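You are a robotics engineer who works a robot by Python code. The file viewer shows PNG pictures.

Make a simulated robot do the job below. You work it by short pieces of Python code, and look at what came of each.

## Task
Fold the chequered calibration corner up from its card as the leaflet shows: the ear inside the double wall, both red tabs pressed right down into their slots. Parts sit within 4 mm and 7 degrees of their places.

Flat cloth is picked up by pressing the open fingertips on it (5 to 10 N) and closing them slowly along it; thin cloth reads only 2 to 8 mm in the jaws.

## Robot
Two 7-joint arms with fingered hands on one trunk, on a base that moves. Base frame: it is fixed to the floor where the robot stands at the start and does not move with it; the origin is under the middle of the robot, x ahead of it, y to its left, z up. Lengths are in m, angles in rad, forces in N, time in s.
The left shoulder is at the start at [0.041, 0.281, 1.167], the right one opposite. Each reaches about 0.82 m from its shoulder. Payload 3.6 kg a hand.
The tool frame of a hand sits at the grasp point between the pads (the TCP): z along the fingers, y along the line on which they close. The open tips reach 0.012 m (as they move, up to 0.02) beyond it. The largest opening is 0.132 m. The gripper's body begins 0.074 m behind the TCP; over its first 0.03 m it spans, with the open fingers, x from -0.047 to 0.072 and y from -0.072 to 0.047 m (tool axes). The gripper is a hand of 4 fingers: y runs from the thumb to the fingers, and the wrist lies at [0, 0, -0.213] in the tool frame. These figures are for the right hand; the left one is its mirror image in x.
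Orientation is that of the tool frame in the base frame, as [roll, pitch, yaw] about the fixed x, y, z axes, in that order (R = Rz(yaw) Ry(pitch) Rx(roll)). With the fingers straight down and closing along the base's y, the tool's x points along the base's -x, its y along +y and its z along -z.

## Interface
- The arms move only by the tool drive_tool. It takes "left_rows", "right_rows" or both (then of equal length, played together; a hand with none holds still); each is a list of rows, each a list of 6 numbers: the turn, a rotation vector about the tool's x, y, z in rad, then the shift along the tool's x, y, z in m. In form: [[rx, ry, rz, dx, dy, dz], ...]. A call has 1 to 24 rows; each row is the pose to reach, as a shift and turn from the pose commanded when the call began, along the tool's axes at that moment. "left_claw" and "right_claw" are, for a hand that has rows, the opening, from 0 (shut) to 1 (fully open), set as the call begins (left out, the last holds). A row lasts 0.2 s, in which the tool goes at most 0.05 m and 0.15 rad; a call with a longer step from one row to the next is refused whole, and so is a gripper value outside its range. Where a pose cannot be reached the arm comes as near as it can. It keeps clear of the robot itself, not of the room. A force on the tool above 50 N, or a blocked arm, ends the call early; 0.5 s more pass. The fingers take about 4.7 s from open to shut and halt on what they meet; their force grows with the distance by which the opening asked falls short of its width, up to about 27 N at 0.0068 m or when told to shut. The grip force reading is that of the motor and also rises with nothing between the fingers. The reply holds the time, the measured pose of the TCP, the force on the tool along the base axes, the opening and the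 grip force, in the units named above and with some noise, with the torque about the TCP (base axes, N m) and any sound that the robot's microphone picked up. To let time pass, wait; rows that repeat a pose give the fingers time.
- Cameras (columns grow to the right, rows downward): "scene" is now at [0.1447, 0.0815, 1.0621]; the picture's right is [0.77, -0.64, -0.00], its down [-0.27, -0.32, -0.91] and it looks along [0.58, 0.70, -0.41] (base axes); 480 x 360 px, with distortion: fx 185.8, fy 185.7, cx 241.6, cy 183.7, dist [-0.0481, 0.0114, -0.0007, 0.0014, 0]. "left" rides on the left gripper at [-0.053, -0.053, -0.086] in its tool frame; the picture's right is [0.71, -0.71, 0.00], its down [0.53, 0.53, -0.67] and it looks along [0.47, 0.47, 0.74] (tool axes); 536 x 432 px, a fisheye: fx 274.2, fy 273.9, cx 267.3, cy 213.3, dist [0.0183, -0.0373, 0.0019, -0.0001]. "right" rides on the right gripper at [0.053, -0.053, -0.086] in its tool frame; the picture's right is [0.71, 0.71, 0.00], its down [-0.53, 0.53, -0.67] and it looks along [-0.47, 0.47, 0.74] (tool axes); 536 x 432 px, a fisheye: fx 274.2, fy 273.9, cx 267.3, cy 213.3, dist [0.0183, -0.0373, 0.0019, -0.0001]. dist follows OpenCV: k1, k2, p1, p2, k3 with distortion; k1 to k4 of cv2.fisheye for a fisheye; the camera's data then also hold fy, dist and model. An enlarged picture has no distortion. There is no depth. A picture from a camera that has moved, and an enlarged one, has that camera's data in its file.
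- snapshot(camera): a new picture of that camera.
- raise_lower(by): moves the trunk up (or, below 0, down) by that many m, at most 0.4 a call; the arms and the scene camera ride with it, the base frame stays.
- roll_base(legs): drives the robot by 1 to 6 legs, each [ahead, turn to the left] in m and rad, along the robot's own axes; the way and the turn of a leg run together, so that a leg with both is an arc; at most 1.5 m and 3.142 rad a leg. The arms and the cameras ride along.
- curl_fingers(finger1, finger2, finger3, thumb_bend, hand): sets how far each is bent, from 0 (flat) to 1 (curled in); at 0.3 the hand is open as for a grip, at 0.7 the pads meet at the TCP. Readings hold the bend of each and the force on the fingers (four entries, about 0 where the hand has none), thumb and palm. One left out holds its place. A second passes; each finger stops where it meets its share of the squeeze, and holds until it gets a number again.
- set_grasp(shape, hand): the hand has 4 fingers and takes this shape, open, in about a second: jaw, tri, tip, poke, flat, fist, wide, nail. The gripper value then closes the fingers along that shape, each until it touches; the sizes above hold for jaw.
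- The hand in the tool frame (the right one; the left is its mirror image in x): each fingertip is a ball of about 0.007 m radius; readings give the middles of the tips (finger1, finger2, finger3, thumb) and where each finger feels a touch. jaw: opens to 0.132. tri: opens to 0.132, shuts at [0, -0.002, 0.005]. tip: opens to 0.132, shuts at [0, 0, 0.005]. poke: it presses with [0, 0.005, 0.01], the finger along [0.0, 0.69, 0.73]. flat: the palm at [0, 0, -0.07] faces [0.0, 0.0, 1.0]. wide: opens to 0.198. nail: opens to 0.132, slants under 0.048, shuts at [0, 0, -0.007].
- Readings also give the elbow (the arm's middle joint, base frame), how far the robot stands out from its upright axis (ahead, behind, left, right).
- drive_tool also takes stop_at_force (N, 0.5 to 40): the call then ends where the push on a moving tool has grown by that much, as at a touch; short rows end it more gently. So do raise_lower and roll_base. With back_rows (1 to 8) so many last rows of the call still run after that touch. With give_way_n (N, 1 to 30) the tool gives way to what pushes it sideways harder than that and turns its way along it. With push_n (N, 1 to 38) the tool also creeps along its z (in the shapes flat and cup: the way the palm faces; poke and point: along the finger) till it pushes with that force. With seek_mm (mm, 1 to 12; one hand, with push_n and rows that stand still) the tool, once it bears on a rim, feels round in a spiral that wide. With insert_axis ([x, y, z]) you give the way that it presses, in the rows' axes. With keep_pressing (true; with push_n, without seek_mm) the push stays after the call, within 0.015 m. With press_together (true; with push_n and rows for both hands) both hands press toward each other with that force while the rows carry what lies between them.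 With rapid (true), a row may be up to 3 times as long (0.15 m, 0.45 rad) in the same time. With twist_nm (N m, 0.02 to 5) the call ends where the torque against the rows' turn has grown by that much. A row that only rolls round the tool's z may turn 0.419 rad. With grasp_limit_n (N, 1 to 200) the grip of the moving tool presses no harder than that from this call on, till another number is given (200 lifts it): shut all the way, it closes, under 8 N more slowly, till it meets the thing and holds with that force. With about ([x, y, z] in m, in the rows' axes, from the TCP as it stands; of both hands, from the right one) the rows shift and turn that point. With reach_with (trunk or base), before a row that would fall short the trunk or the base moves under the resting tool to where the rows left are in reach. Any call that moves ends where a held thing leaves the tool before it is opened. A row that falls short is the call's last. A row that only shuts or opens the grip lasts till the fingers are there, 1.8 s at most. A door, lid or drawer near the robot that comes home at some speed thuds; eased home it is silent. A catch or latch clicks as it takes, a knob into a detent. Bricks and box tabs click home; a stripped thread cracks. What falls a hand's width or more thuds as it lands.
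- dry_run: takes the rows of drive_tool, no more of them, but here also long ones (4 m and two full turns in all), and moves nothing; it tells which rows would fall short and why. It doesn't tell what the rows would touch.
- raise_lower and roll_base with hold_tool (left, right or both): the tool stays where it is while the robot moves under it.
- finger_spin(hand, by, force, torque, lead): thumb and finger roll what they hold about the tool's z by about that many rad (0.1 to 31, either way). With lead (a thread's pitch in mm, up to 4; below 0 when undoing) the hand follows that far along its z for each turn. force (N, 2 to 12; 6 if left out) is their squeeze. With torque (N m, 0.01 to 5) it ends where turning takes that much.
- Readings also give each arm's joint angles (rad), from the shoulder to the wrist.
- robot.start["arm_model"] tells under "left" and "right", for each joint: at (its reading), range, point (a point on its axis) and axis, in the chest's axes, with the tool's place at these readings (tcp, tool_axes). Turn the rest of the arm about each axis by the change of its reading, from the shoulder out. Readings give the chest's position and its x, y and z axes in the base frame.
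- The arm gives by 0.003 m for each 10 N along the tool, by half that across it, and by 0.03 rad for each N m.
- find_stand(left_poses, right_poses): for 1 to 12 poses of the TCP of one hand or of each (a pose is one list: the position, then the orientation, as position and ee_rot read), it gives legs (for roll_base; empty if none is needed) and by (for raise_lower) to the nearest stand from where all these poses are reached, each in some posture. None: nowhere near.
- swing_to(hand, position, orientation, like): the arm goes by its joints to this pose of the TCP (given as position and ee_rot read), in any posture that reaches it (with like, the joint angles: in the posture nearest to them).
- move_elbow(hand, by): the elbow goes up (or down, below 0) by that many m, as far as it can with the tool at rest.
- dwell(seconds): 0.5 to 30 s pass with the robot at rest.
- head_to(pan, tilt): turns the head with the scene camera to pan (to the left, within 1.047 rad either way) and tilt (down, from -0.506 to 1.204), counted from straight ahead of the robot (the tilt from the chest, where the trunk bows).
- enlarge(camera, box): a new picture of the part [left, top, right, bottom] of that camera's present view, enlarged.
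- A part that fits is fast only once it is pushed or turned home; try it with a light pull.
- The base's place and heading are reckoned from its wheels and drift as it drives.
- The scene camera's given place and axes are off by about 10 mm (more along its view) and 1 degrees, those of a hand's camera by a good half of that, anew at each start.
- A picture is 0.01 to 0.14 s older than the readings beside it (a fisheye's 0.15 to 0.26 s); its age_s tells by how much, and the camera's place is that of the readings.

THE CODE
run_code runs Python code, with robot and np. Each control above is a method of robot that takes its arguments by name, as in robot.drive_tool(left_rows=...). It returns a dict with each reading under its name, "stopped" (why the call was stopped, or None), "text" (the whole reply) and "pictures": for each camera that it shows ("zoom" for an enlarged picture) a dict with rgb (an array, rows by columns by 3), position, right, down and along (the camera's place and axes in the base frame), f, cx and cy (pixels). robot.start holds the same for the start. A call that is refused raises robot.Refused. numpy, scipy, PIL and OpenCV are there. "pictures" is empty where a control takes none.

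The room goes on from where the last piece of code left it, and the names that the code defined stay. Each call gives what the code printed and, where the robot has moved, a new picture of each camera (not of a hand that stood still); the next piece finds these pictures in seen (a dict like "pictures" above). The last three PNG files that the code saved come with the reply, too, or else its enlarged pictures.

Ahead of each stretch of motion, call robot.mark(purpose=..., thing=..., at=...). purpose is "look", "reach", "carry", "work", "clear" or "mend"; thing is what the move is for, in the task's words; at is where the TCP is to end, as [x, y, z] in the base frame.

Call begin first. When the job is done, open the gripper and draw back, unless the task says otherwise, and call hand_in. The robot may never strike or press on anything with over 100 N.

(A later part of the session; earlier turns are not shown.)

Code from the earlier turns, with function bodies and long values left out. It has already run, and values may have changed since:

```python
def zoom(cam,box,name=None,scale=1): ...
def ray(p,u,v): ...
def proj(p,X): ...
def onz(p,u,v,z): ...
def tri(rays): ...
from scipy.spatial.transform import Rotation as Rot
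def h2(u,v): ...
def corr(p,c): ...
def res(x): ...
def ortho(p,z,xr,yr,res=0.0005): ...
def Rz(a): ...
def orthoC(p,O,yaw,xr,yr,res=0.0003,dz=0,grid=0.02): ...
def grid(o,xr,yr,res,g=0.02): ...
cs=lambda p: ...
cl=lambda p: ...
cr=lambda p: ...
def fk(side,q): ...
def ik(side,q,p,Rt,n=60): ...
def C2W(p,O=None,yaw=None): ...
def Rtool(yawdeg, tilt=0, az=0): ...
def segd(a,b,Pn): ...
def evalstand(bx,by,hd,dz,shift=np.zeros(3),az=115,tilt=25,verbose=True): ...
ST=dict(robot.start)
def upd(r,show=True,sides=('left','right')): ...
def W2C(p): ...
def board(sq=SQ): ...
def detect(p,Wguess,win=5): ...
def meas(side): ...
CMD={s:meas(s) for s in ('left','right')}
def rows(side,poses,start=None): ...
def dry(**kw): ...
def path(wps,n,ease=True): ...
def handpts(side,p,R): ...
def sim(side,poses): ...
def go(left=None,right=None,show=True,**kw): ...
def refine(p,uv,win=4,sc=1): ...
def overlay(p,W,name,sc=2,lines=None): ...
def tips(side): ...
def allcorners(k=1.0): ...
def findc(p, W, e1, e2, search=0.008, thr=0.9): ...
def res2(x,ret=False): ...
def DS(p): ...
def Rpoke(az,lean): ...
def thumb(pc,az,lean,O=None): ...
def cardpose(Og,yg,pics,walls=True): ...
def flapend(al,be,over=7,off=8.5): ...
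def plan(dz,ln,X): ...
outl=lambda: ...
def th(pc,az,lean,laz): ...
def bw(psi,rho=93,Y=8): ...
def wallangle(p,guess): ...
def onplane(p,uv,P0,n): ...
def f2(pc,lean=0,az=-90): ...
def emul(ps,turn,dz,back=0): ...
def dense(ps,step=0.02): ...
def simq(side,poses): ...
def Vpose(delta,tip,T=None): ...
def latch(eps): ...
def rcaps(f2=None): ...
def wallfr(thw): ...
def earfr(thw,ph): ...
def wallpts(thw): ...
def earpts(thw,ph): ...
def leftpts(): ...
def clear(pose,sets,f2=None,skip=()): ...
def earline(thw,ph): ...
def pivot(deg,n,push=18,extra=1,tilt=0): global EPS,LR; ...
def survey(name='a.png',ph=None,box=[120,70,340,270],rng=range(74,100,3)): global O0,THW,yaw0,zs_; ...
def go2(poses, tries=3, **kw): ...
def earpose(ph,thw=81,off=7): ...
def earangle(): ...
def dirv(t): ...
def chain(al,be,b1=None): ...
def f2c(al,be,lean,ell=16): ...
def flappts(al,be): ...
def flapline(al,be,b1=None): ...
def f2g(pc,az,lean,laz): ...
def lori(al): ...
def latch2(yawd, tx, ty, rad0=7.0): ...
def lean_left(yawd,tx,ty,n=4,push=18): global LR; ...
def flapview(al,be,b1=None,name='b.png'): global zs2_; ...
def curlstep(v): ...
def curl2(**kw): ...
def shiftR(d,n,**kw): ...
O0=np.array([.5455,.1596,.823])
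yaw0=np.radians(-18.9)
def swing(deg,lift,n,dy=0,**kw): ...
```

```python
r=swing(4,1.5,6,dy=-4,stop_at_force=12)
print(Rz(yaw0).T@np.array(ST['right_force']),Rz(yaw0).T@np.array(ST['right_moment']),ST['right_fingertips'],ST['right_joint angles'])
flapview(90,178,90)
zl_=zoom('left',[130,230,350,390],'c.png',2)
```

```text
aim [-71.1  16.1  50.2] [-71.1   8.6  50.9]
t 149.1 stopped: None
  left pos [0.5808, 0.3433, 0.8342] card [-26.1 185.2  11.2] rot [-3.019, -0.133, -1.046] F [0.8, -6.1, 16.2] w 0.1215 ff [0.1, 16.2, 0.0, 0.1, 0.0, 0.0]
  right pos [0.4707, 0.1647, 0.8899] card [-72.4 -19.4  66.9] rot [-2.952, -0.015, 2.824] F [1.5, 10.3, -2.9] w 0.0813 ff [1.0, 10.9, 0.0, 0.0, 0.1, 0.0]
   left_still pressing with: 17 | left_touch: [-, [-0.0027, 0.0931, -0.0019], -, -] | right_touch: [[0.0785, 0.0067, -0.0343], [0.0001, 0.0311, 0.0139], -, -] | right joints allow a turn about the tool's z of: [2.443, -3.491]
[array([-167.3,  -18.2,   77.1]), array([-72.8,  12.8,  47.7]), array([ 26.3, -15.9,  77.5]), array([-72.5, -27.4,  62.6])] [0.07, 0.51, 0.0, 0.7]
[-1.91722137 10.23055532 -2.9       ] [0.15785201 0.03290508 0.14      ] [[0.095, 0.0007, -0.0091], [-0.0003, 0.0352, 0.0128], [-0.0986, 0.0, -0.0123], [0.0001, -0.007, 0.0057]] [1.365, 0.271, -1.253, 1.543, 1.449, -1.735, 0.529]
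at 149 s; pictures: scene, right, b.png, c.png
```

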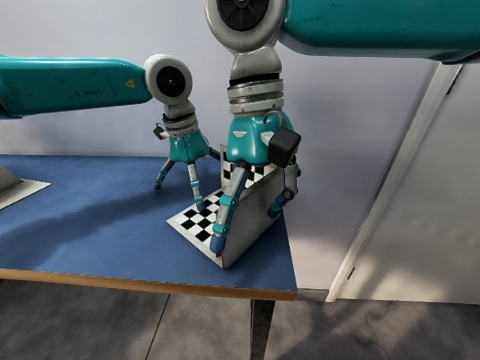

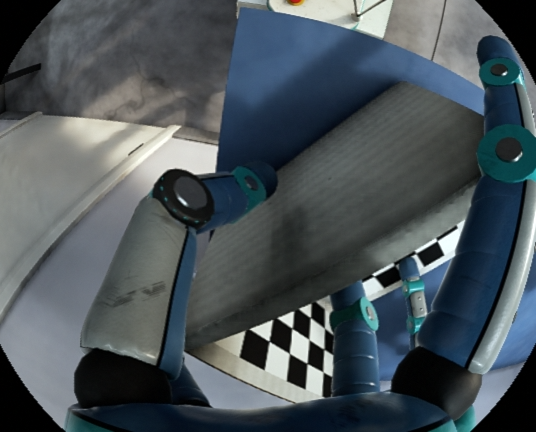

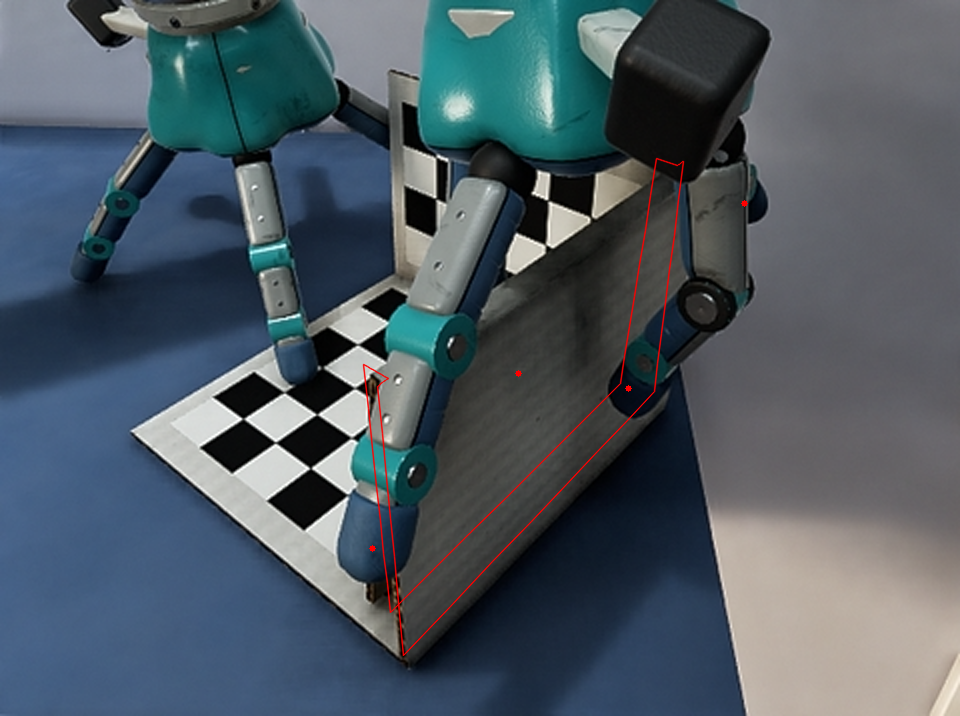

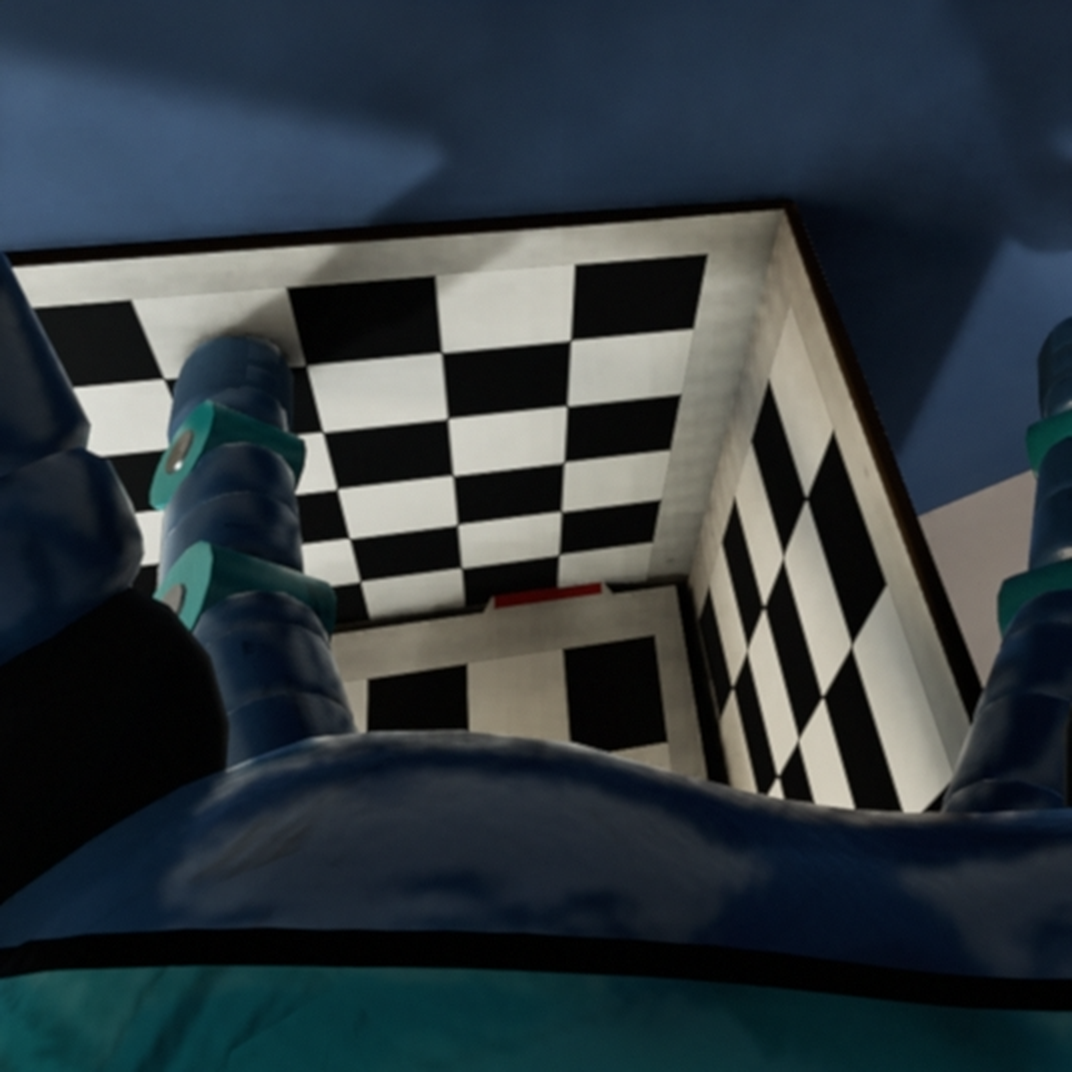

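```python
robot.mark(purpose='mend',thing='red tabs',at=list(map(float,CMD['right'][0]+[0,0,-.024])))
r=curl2(finger2=0.44)
zs_=zoom('scene',[120,70,340,270]);ob=cardpose(O0+Rz(yaw0)@[0,-.003,0],yaw0,[cs(zs_)],False)
O0=np.array([ob[0][0],ob[0][1],.823]);yaw0=ob[0][2]
upd(r);print([W2C(t).round(1) for t in tips('right')],ST['right_fingertips'],latch2(0,0,0))
flapview(90,174,90)
zl_=zoom('left',[130,230,350,390],'c.png',2)
```

```text
150.8 None [0.0, 0.44, 0.0, 0.7] [-73.   25.9  53.3] [-71.9 -30.4  64.6] [0.1, 0.0, 0.2, 0.0, 0.0, 0.1] 0.1 [16.6, 0.0] ['right_mean force: [0.13, 1.51, -0.26]']
8 [0.5396 0.1538] -20.36 0.2
t 150.8 stopped: None
  left pos [0.5808, 0.3433, 0.8345] card [-27.3 192.   11.5] rot [-3.019, -0.132, -1.048] F [0.0, -4.8, 17.0] w 0.1215 ff [0.0, 16.6, 0.0, 0.0, 0.0, 0.0]
  right pos [0.4703, 0.1616, 0.8918] card [-67.7 -16.8  68.8] rot [-2.946, -0.013, 2.821] F [-0.8, -0.3, -0.4] w 0.0856 ff [0.1, 0.0, 0.2, 0.0, 0.0, 0.1]
   left_mean force: [0.65, -4.65, 16.7] | left_still pressing with: 17 | left_touch: [-, [-0.0023, 0.0933, -0.0009], -, -] | right_mean force: [0.13, 1.51, -0.26]
[array([-166.8,  -18. ,   82.2]), array([-70.2,  31.6,  53.3]), array([ 30.9, -11. ,  79.6]), array([-67.6, -24.8,  64.6])] [[0.0992, -0.0002, -0.0123], [0.0006, 0.0505, 0.0058], [-0.0986, 0.0, -0.0123], [0.0001, -0.007, 0.0057]] (np.float64(82.5), 'body 66.5', 'tips z', [np.float64(8.0), np.float64(5.1), np.float64(25.2), np.float64(34.5)], 'wrist', array([-65., 190., 221.]))
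at 151 s; pictures: scene, right, b.png, c.png
```

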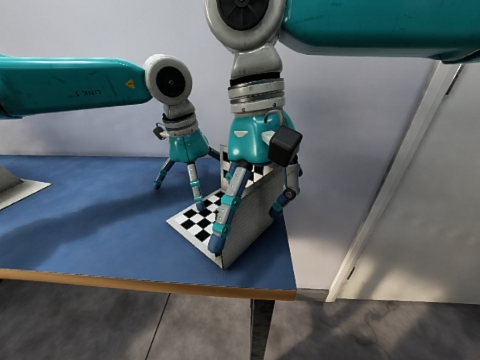

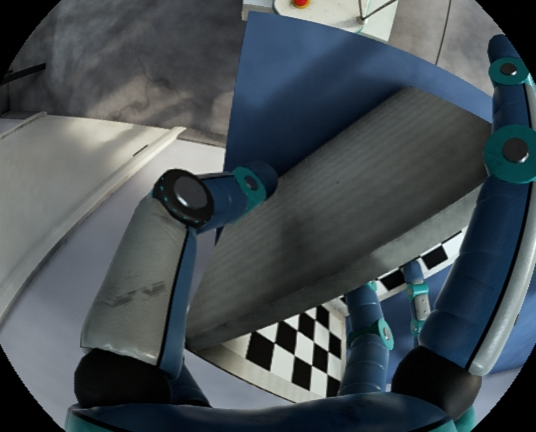

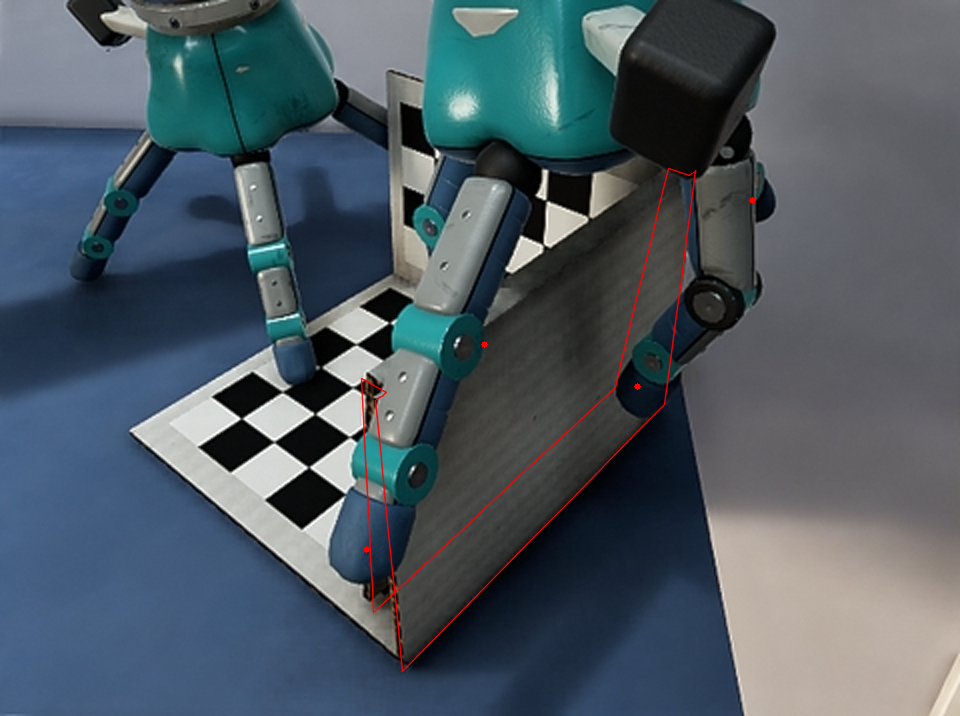

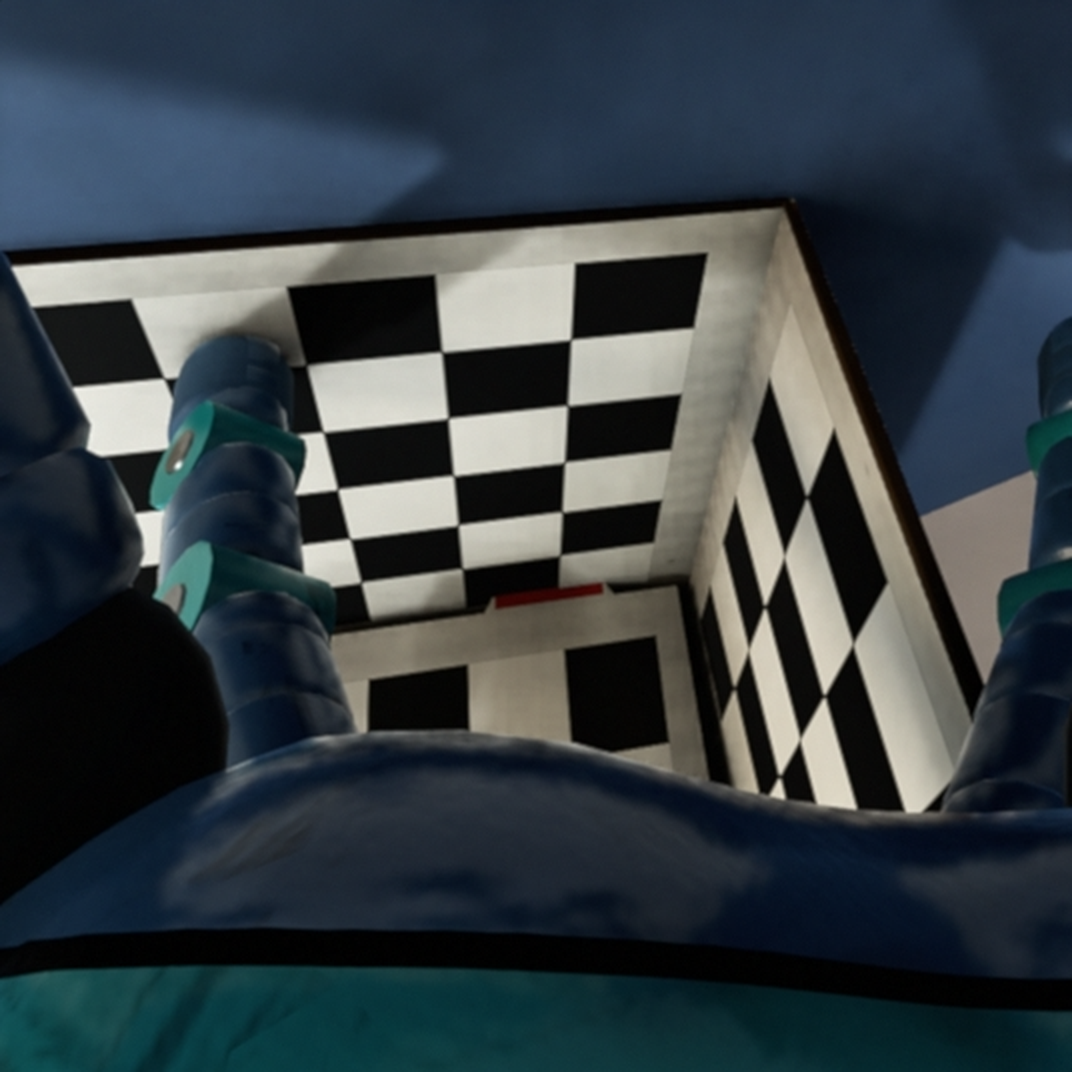

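```python
import inspect
print(ST.keys() if hasattr(ST,'keys') else ST)
r=robot.snapshot(camera='scene'); 
from PIL import Image
Image.fromarray(r['pictures']['scene']['rgb']).resize((960,720)).save('s0.png')
r=robot.snapshot(camera='left'); Image.fromarray(r['pictures']['left']['rgb']).resize((1072,864)).save('s1.png')
r=robot.snapshot(camera='right'); Image.fromarray(r['pictures']['right']['rgb']).resize((1072,864)).save('s2.png')
print(r['text'])
```

```text
dict_keys(['stopped', 'text', 't', 'left_position', 'left_ee_rot', 'left_force', 'left_moment', 'left_width', 'left_finger_force', 'left_shape', 'left_bend', 'left_finger forces', 'left_fingertips', 'left_joint angles', 'left_elbow', 'right_position', 'right_ee_rot', 'right_force', 'right_moment', 'right_width', 'right_finger_force', 'right_shape', 'right_bend', 'right_finger forces', 'right_fingertips', 'right_joint angles', 'right_elbow', 'trunk travel left (down, up)', 'robot x, y, heading', 'stands out', 'chest position', 'chest axes', 'head pan, tilt', 'pictures', 'arm_model', "left joints allow a turn about the tool's z of", "right joints allow a turn about the tool's z of", 'left_touch', 'stopped in row 8 (left hand)', 'left_mean force', 'left_still pressing with', 'right_mean force', 'right_touch', 'stopped in row 6 (left hand)', 'stopped in row 3 (left hand)'])
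taken
at 151 s; pictures: s0.png, s1.png, s2.png
```

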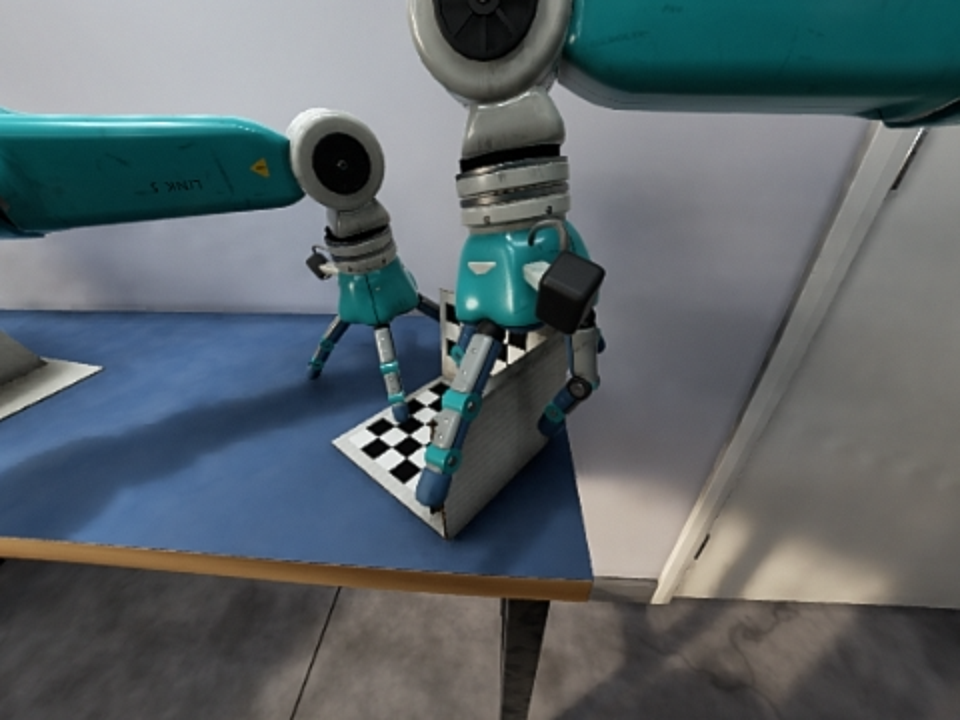

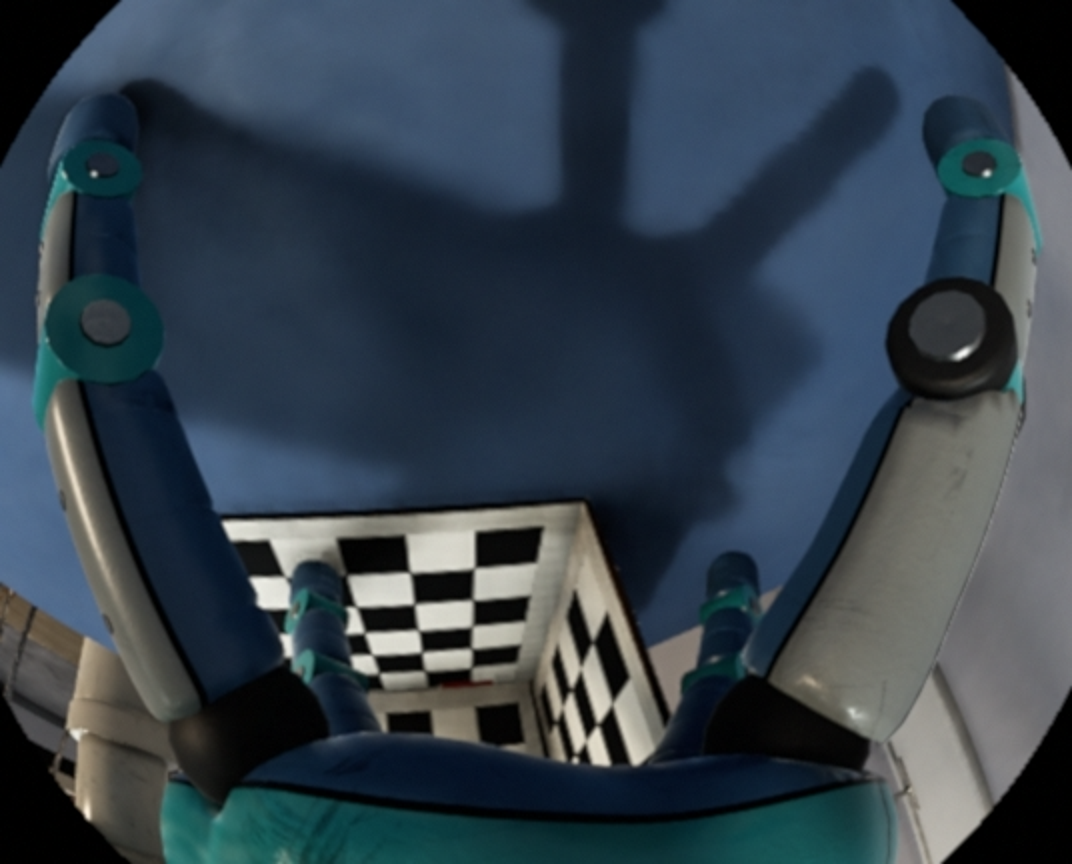

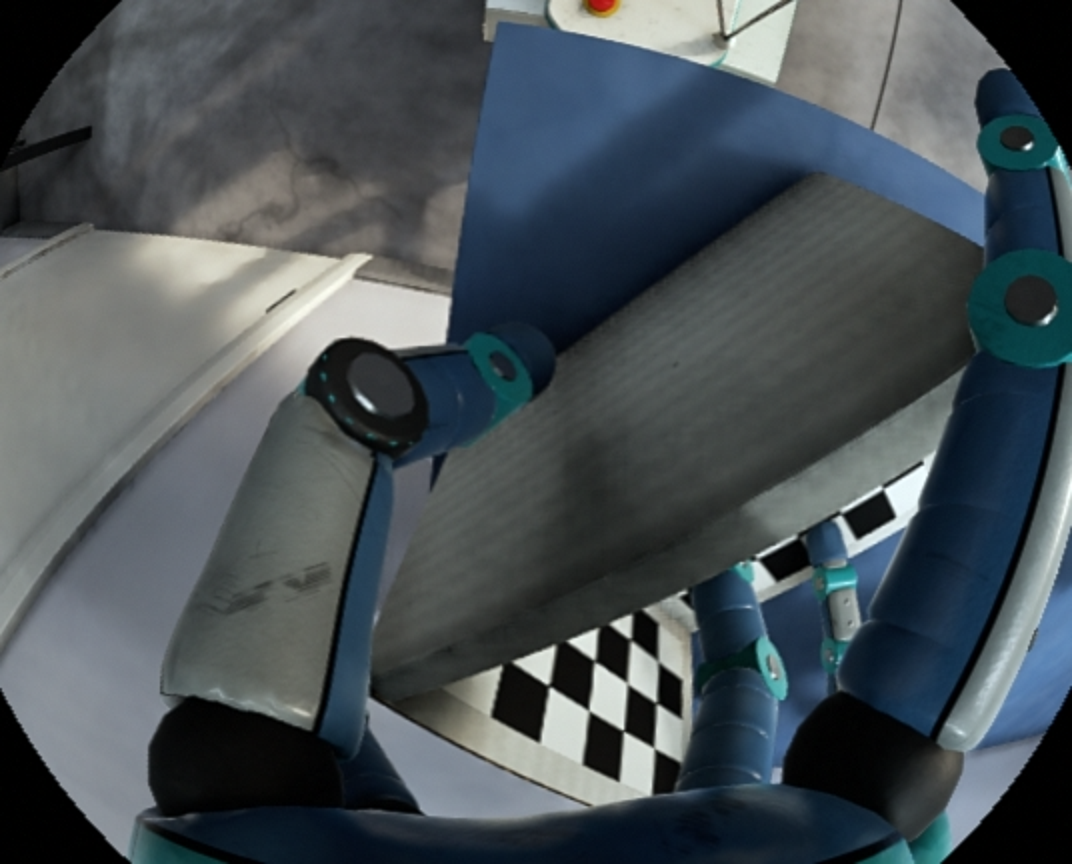

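```python
zl=zoom('left',[180,300,320,400],'z1.png')
zs=zoom('scene',[160,130,310,280],'z2.png')
print(zl['rgb'].shape, zs['rgb'].shape)
for k in ['right_position','right_ee_rot','right_force','right_bend','right_finger forces','right_fingertips','right_joint angles','left_position','left_force','left_bend','left_finger forces','left_fingertips']:
    print(k,ST[k])
print([W2C(t).round(1) for t in tips('right')])
p,R=meas('right'); print('palm',W2C(p+R@np.array([0,0,-0.07])))
print('R in card', (Rz(yaw0).T@R).round(3))
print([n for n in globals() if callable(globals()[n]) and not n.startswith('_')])
```

```text
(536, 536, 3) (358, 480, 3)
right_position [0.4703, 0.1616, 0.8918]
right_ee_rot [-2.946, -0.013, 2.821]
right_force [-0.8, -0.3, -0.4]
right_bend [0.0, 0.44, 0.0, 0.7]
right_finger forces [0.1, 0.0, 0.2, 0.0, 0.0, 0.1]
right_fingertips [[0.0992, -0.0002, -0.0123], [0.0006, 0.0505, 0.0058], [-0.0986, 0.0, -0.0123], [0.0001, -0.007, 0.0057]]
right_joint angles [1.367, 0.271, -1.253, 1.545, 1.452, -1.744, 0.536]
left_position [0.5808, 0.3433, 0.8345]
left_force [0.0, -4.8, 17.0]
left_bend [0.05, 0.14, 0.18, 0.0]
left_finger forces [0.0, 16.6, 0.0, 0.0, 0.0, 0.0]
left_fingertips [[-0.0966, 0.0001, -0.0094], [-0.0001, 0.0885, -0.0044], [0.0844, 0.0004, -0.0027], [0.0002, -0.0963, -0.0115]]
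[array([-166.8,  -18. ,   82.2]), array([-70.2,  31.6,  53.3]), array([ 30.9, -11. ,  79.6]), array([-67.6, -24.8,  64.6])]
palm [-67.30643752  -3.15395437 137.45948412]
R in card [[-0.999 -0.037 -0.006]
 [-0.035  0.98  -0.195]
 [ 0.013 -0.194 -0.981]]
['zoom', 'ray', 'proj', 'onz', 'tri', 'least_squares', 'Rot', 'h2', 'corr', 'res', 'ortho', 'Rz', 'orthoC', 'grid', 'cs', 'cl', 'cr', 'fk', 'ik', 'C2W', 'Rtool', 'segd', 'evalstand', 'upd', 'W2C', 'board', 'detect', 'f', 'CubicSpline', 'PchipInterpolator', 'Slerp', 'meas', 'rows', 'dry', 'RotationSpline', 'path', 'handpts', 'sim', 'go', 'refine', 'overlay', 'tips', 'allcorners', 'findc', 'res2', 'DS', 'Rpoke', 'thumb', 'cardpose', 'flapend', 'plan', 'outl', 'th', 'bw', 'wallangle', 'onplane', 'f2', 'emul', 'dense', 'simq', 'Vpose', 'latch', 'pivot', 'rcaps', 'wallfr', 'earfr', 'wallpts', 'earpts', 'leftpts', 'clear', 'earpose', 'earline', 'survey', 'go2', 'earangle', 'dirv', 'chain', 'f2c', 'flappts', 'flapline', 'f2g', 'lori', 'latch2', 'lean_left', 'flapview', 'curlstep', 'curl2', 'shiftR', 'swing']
at 151 s; pictures: z1.png, z2.png
```

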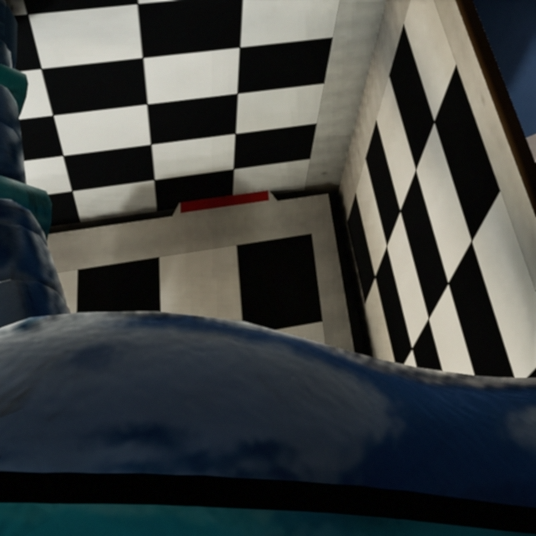

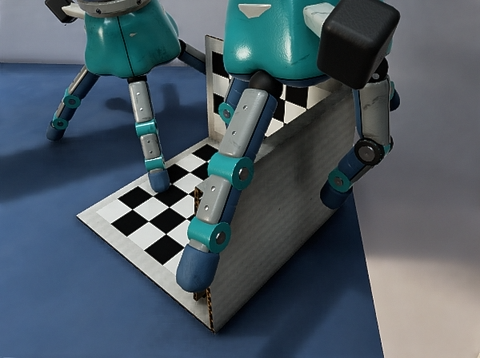

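```python
p,R=CMD['right']
print(W2C(p).round(1), W2C(meas('right')[0]).round(1))
tgt=p+Rz(yaw0)@np.array([0,-6,-25.5])/1000
robot.mark(purpose='work',thing='inner wall with the red tabs',at=[float(v) for v in tgt])
r=shiftR([0,-6,-25.5],6,stop_at_force=8)
print([W2C(t).round(1) for t in tips('right')], r.get('right_touch'))
```

```text
[-66.8 -15.4  68.9] [-67.7 -16.8  68.8]
t 152.6 stopped: None
  left pos [0.5811, 0.3433, 0.8342] card [-27.1 192.1  11.2] rot [-3.019, -0.129, -1.05] F [-0.3, -4.2, 16.7] w 0.1215 ff [0.0, 17.3, 0.4, 0.1, 0.0, 0.1]
  right pos [0.4682, 0.156, 0.8661] card [-67.7 -22.8  43.1] rot [-2.944, -0.009, 2.817] F [-0.4, 0.7, 1.6] w 0.0856 ff [0.1, 0.6, 1.2, 0.0, 0.0, 0.1]
   left_still pressing with: 17 | left_touch: [-, [-0.002, 0.0926, -0.0007], [0.0596, 0.0074, -0.0503], -] | right_touch: [-, [-0.0004, 0.0456, 0.0081], [-0.0513, 0.007, -0.0613], -] | right joints allow a turn about the tool's z of: [2.443, -3.491]
[array([-166.9,  -23.6,   56.1]), array([-69. ,  25.2,  27.9]), array([ 30.8, -17.3,  54.3]), array([-67.6, -30.7,  38.9])] [None, [-0.0004, 0.0456, 0.0081], [-0.0513, 0.007, -0.0613], None]
at 153 s; pictures: scene, right
```

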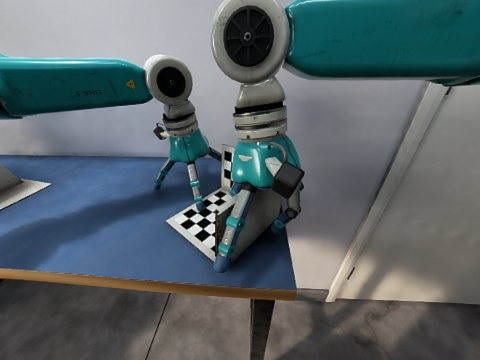

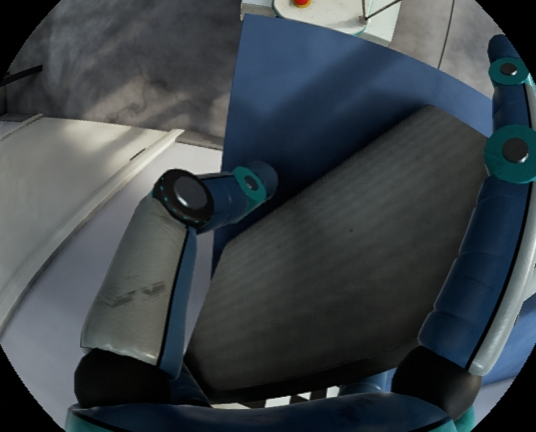

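```python
r=curl2(finger2=0.68,thumb_bend=0.9)
print(r['right_fingertips'],r.get('right_touch'),r['right_force'],r['left_force'])
zl=zoom('left',[180,300,320,400],'z1.png')
zs=zoom('scene',[160,130,310,280],'z2.png',2)
```

```text
153.6 None [0.0, 0.45, 0.0, 0.88] [-69.1  23.8  27.7] [-67.7  -6.3  51.7] [0.0, 7.3, 1.6, 0.1, 4.8, 0.0] 7.5 [17.3, 0.3] ['right_mean force: [-0.09, 0.49, 0.79]', 'right_touch: [-, [0.0004, 0.0443, 0.0067], [-0.0508, 0.0066, -0.0623], [0.0005, 0.0184, -0.0122]]']
[[0.0992, -0.0002, -0.0123], [-0.0001, 0.0484, 0.0058], [-0.0986, 0.0, -0.0123], [-0.0004, 0.0142, -0.012]] [None, [0.0004, 0.0443, 0.0067], [-0.0508, 0.0066, -0.0623], [0.0005, 0.0184, -0.0122]] [1.3, 1.0, -0.3] [-0.5, -3.3, 17.3]
at 154 s; pictures: scene, z1.png, z2.png
```

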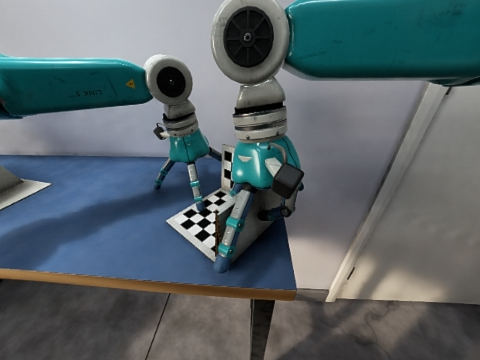

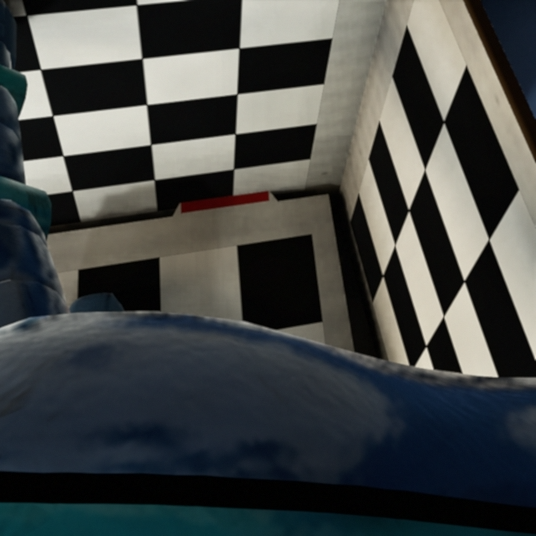

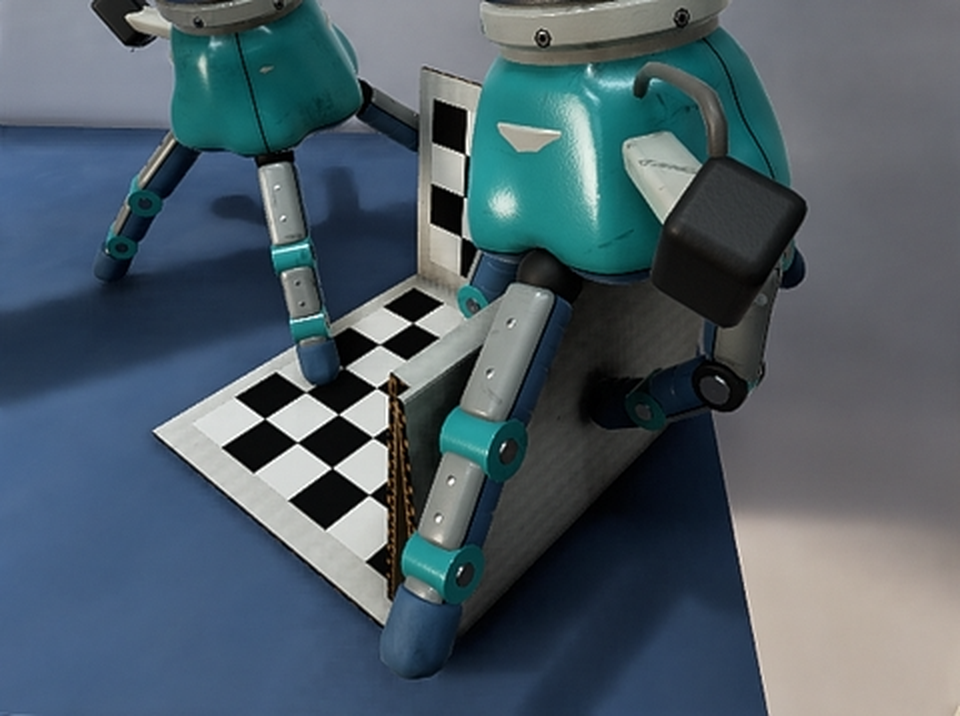

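```python
r=curl2(finger2=0.7,thumb_bend=0.9)
print(r['right_fingertips'],r.get('right_touch'),r['right_force'],r['left_force'])
zl=zoom('left',[180,300,320,400],'z1.png')
zs=zoom('scene',[160,130,310,280],'z2.png',2)
```

```text
154.7 None [0.0, 0.45, 0.0, 0.9] [-68.6  23.9  27.4] [-67.3  -6.4  53.6] [0.0, 8.3, 0.4, 0.1, 7.0, 0.0] 8.0 [17.2, 0.3] ['right_mean force: [0.19, 0.08, -0.09]', 'right_touch: [-, [-0.0004, 0.0456, 0.0083], [-0.05, 0.0074, -0.0618], [0.0003, 0.019, -0.0135]]']
[[0.0992, -0.0002, -0.0123], [-0.0007, 0.0488, 0.006], [-0.0986, 0.0, -0.0123], [-0.0008, 0.014, -0.0139]] [None, [-0.0004, 0.0456, 0.0083], [-0.05, 0.0074, -0.0618], [0.0003, 0.019, -0.0135]] [0.1, 0.4, -0.2] [0.4, -3.7, 16.9]
at 155 s; pictures: scene, z1.png, z2.png
```

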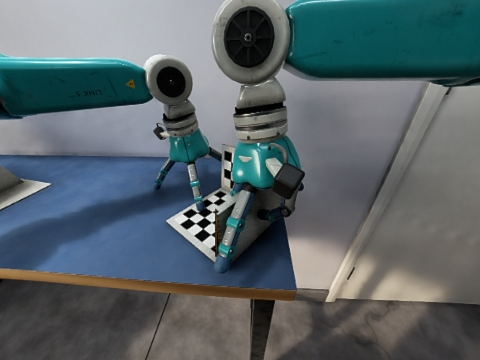

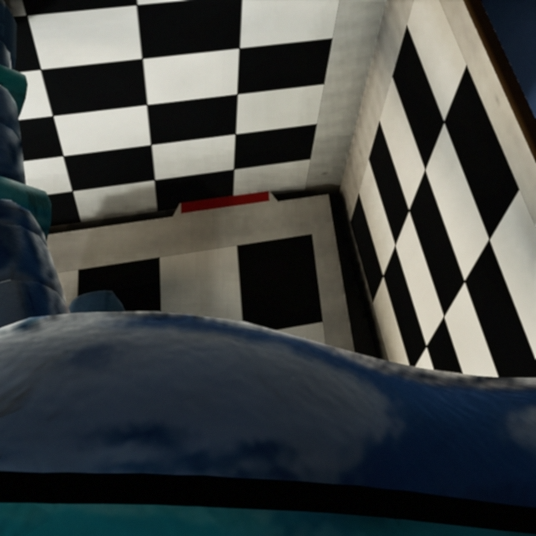

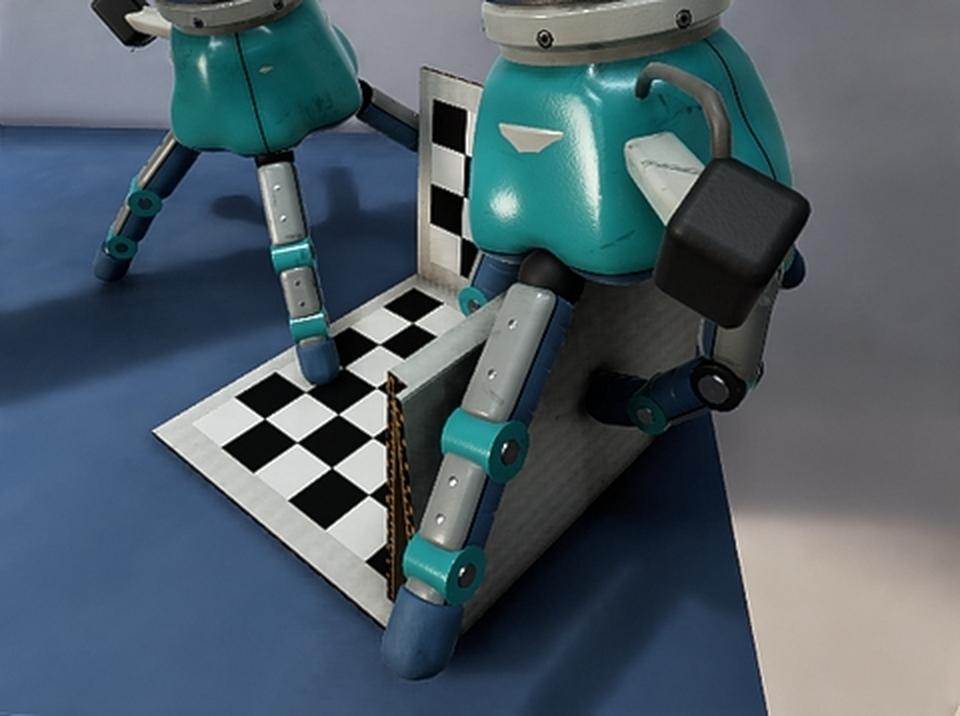

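```python
zs1=zoom('scene',[196,195,256,275],'z1.png',2)
zs2=zoom('scene',[208,198,240,230],'z2.png',2)
zl=zoom('left',[215,335,285,385],'z3.png',1.6)
```

```text
at 155 s; pictures: z1.png, z2.png, z3.png
```

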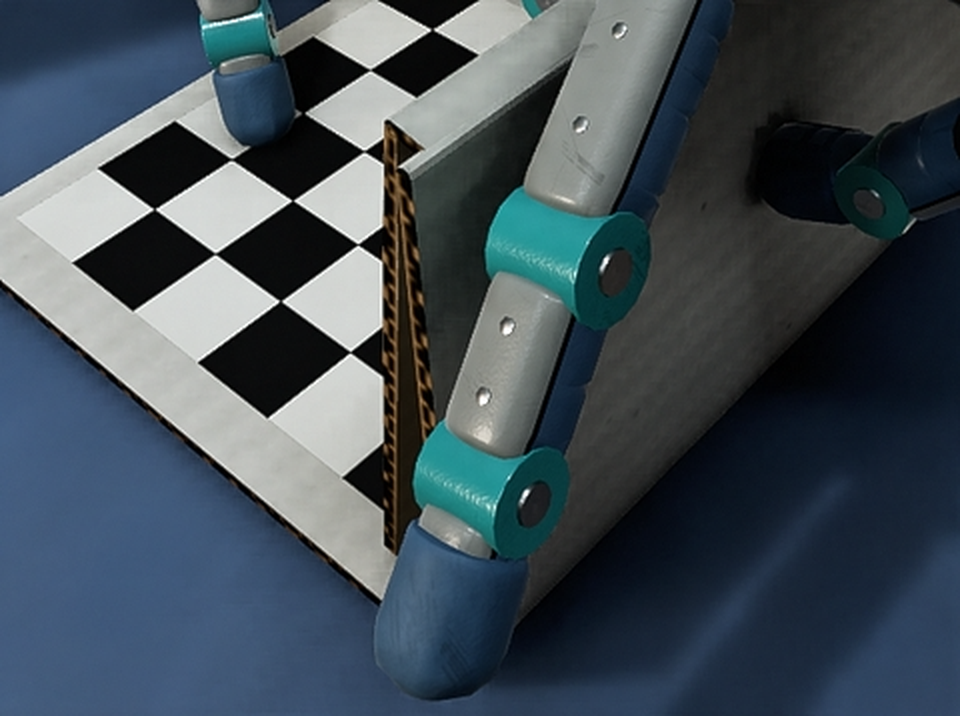

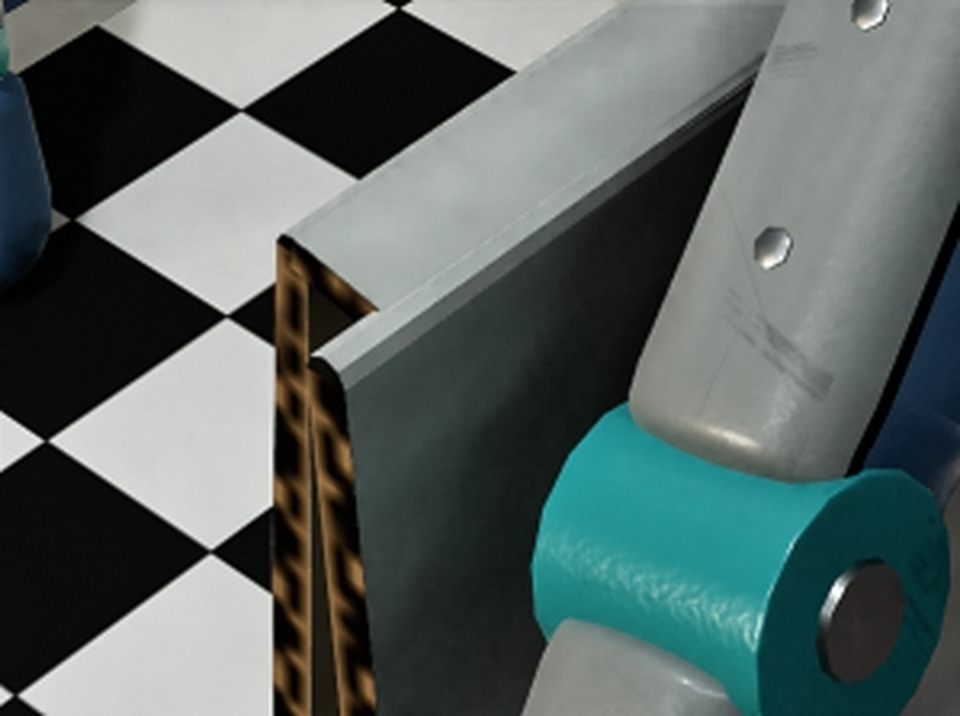

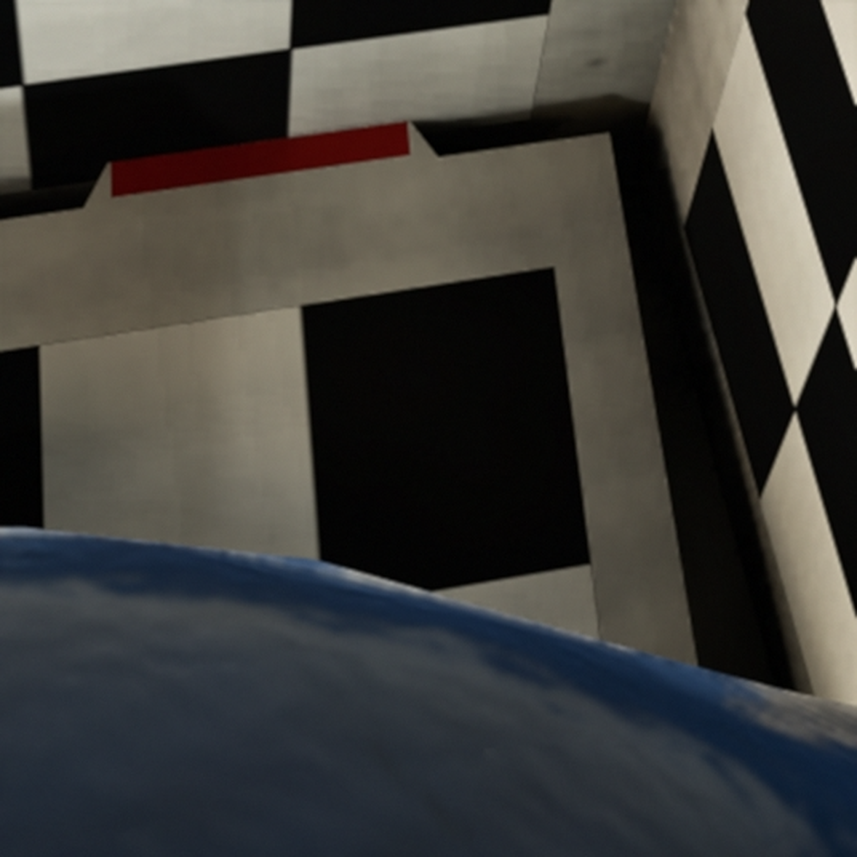

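```python
def rollR(deg,piv,d,n,**kw):
    p,R=CMD['right'];c=C2W([-68,piv[0],piv[1]]);ax=Rz(yaw0)[:,0];ps=[]
    for k in range(1,n+1):
        Q=Rot.from_rotvec(ax*np.radians(deg)*k/n).as_matrix()
        ps.append((c+Q@(p-c)+Rz(yaw0)@np.array(d,float)/1000*k/n,Q@R))
    r=go(right=ps,**kw);print([W2C(t).round(1) for t in tips('right')],r['right_bend'],'Mx',(Rz(yaw0).T@np.array(r['right_moment'])).round(2),'F',(Rz(yaw0).T@np.array(r['right_force'])).round(1));return r
robot.mark(purpose='work',thing='inner wall with the red tabs',at=[float(v) for v in C2W([-67,-21,42])])
r=rollR(8,(-2,53),(0,0,2),5)
r=curl2(finger2=0.7)
print(r['right_fingertips'],r['right_force'],r['left_force'],(Rz(yaw0).T@np.array(r['right_moment'])).round(2))
zs1=zoom('scene',[176,175,276,275],'z1.png',2)
zl=zoom('left',[180,300,320,400],'z2.png')
```

```text
t 156.1 stopped: None
  left pos [0.5824, 0.3428, 0.8325] card [-25.7 192.1   9.5] rot [-3.023, -0.132, -1.051] F [1.7, -2.2, 17.8] w 0.1215 ff [0.0, 18.0, 1.6, 0.1, 0.0, 0.1]
  right pos [0.4673, 0.1563, 0.8656] card [-68.7 -22.8  42.6] rot [-3.077, -0.005, 2.82] F [-0.5, -1.8, 0.5] w 0.0847 ff [0.1, 5.3, 0.1, 0.0, 7.2, 0.1]
   left_still pressing with: 17 | left_touch: [-, [-0.0027, 0.0926, -0.0011], [0.0596, 0.0075, -0.0494], -] | right_touch: [-, [0.0, 0.0409, 0.0082], -, [-0.0028, 0.0202, -0.0124]] | right joints allow a turn about the tool's z of: [2.618, -3.491]
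[array([-167.8,  -25.5,   55.4]), array([-70.5,  22.7,  32.4]), array([ 29.9, -18.7,  54.4]), array([-69.3,  -7.2,  57.5])] [0.0, 0.46, 0.0, 0.88] Mx [ 0.05 -0.02 -0.04] F [ 0.2 -1.9  0.5]
156.9 None [0.0, 0.46, 0.0, 0.9] [-70.2  22.7  32.3] [-68.6  -6.2  58.2] [0.0, 8.8, 0.1, 0.1, 11.3, 0.0] 10.1 [17.7, 2.9] ['right_mean force: [-2.03, -1.21, 0.25]', 'right_touch: [-, [0.0005, 0.0427, 0.0077], -, [-0.0027, 0.0211, -0.0123]]']
[[0.0992, -0.0002, -0.0123], [0.0002, 0.0461, 0.0072], [-0.0986, 0.0, -0.0123], [-0.0003, 0.0157, -0.017]] [-3.5, -2.3, 0.1] [2.4, -1.3, 16.9] [ 0.21 -0.01 -0.02]
at 157 s; pictures: scene, right, z1.png, z2.png
```

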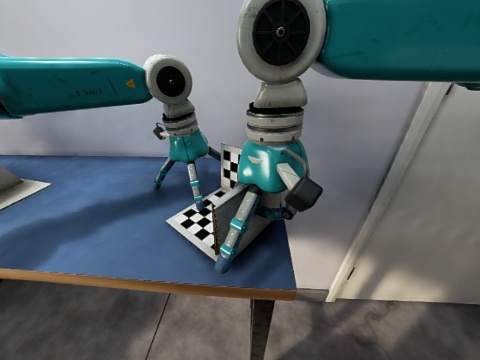

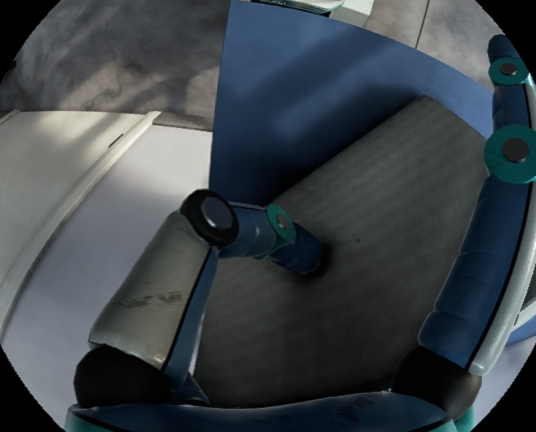

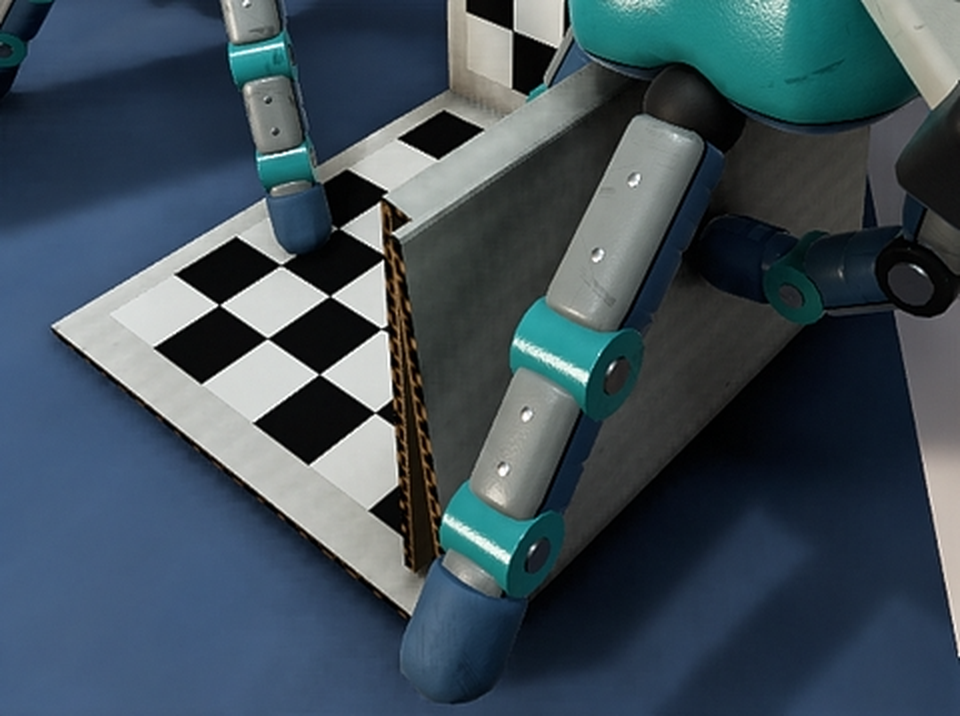

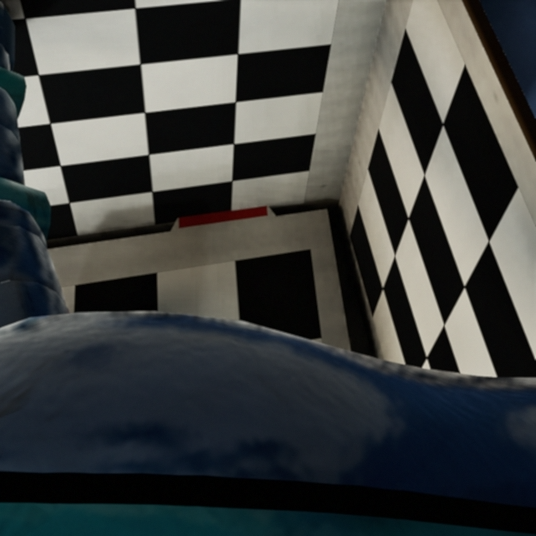

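```python
r=curl2(thumb_bend=0.85)
print(r['right_fingertips'],r['right_force'],r['left_force'],(Rz(yaw0).T@np.array(r['right_moment'])).round(2))
zs1=zoom('scene',[176,175,276,275],'z1.png',2)
zl=zoom('left',[180,300,320,400],'z2.png')
```

```text
158.2 None [0.0, 0.45, 0.0, 0.84] [-70.6  25.9  32.8] [-69.1  -9.2  50.2] [0.0, 0.7, 0.1, 0.0, 0.1, 0.1] 0.5 [17.3, 0.5] ['right_mean force: [-0.26, -0.01, 0.23]', 'right_touch: [-, [0.0, 0.0415, 0.0084], -, -]']
[[0.0992, -0.0002, -0.0123], [0.0006, 0.0468, 0.0074], [-0.0986, 0.0, -0.0123], [0.0004, 0.0107, -0.0078]] [0.7, 0.9, 0.4] [2.4, -3.4, 16.1] [ 0.03 -0.03  0.02]
at 158 s; pictures: scene, z1.png, z2.png
```

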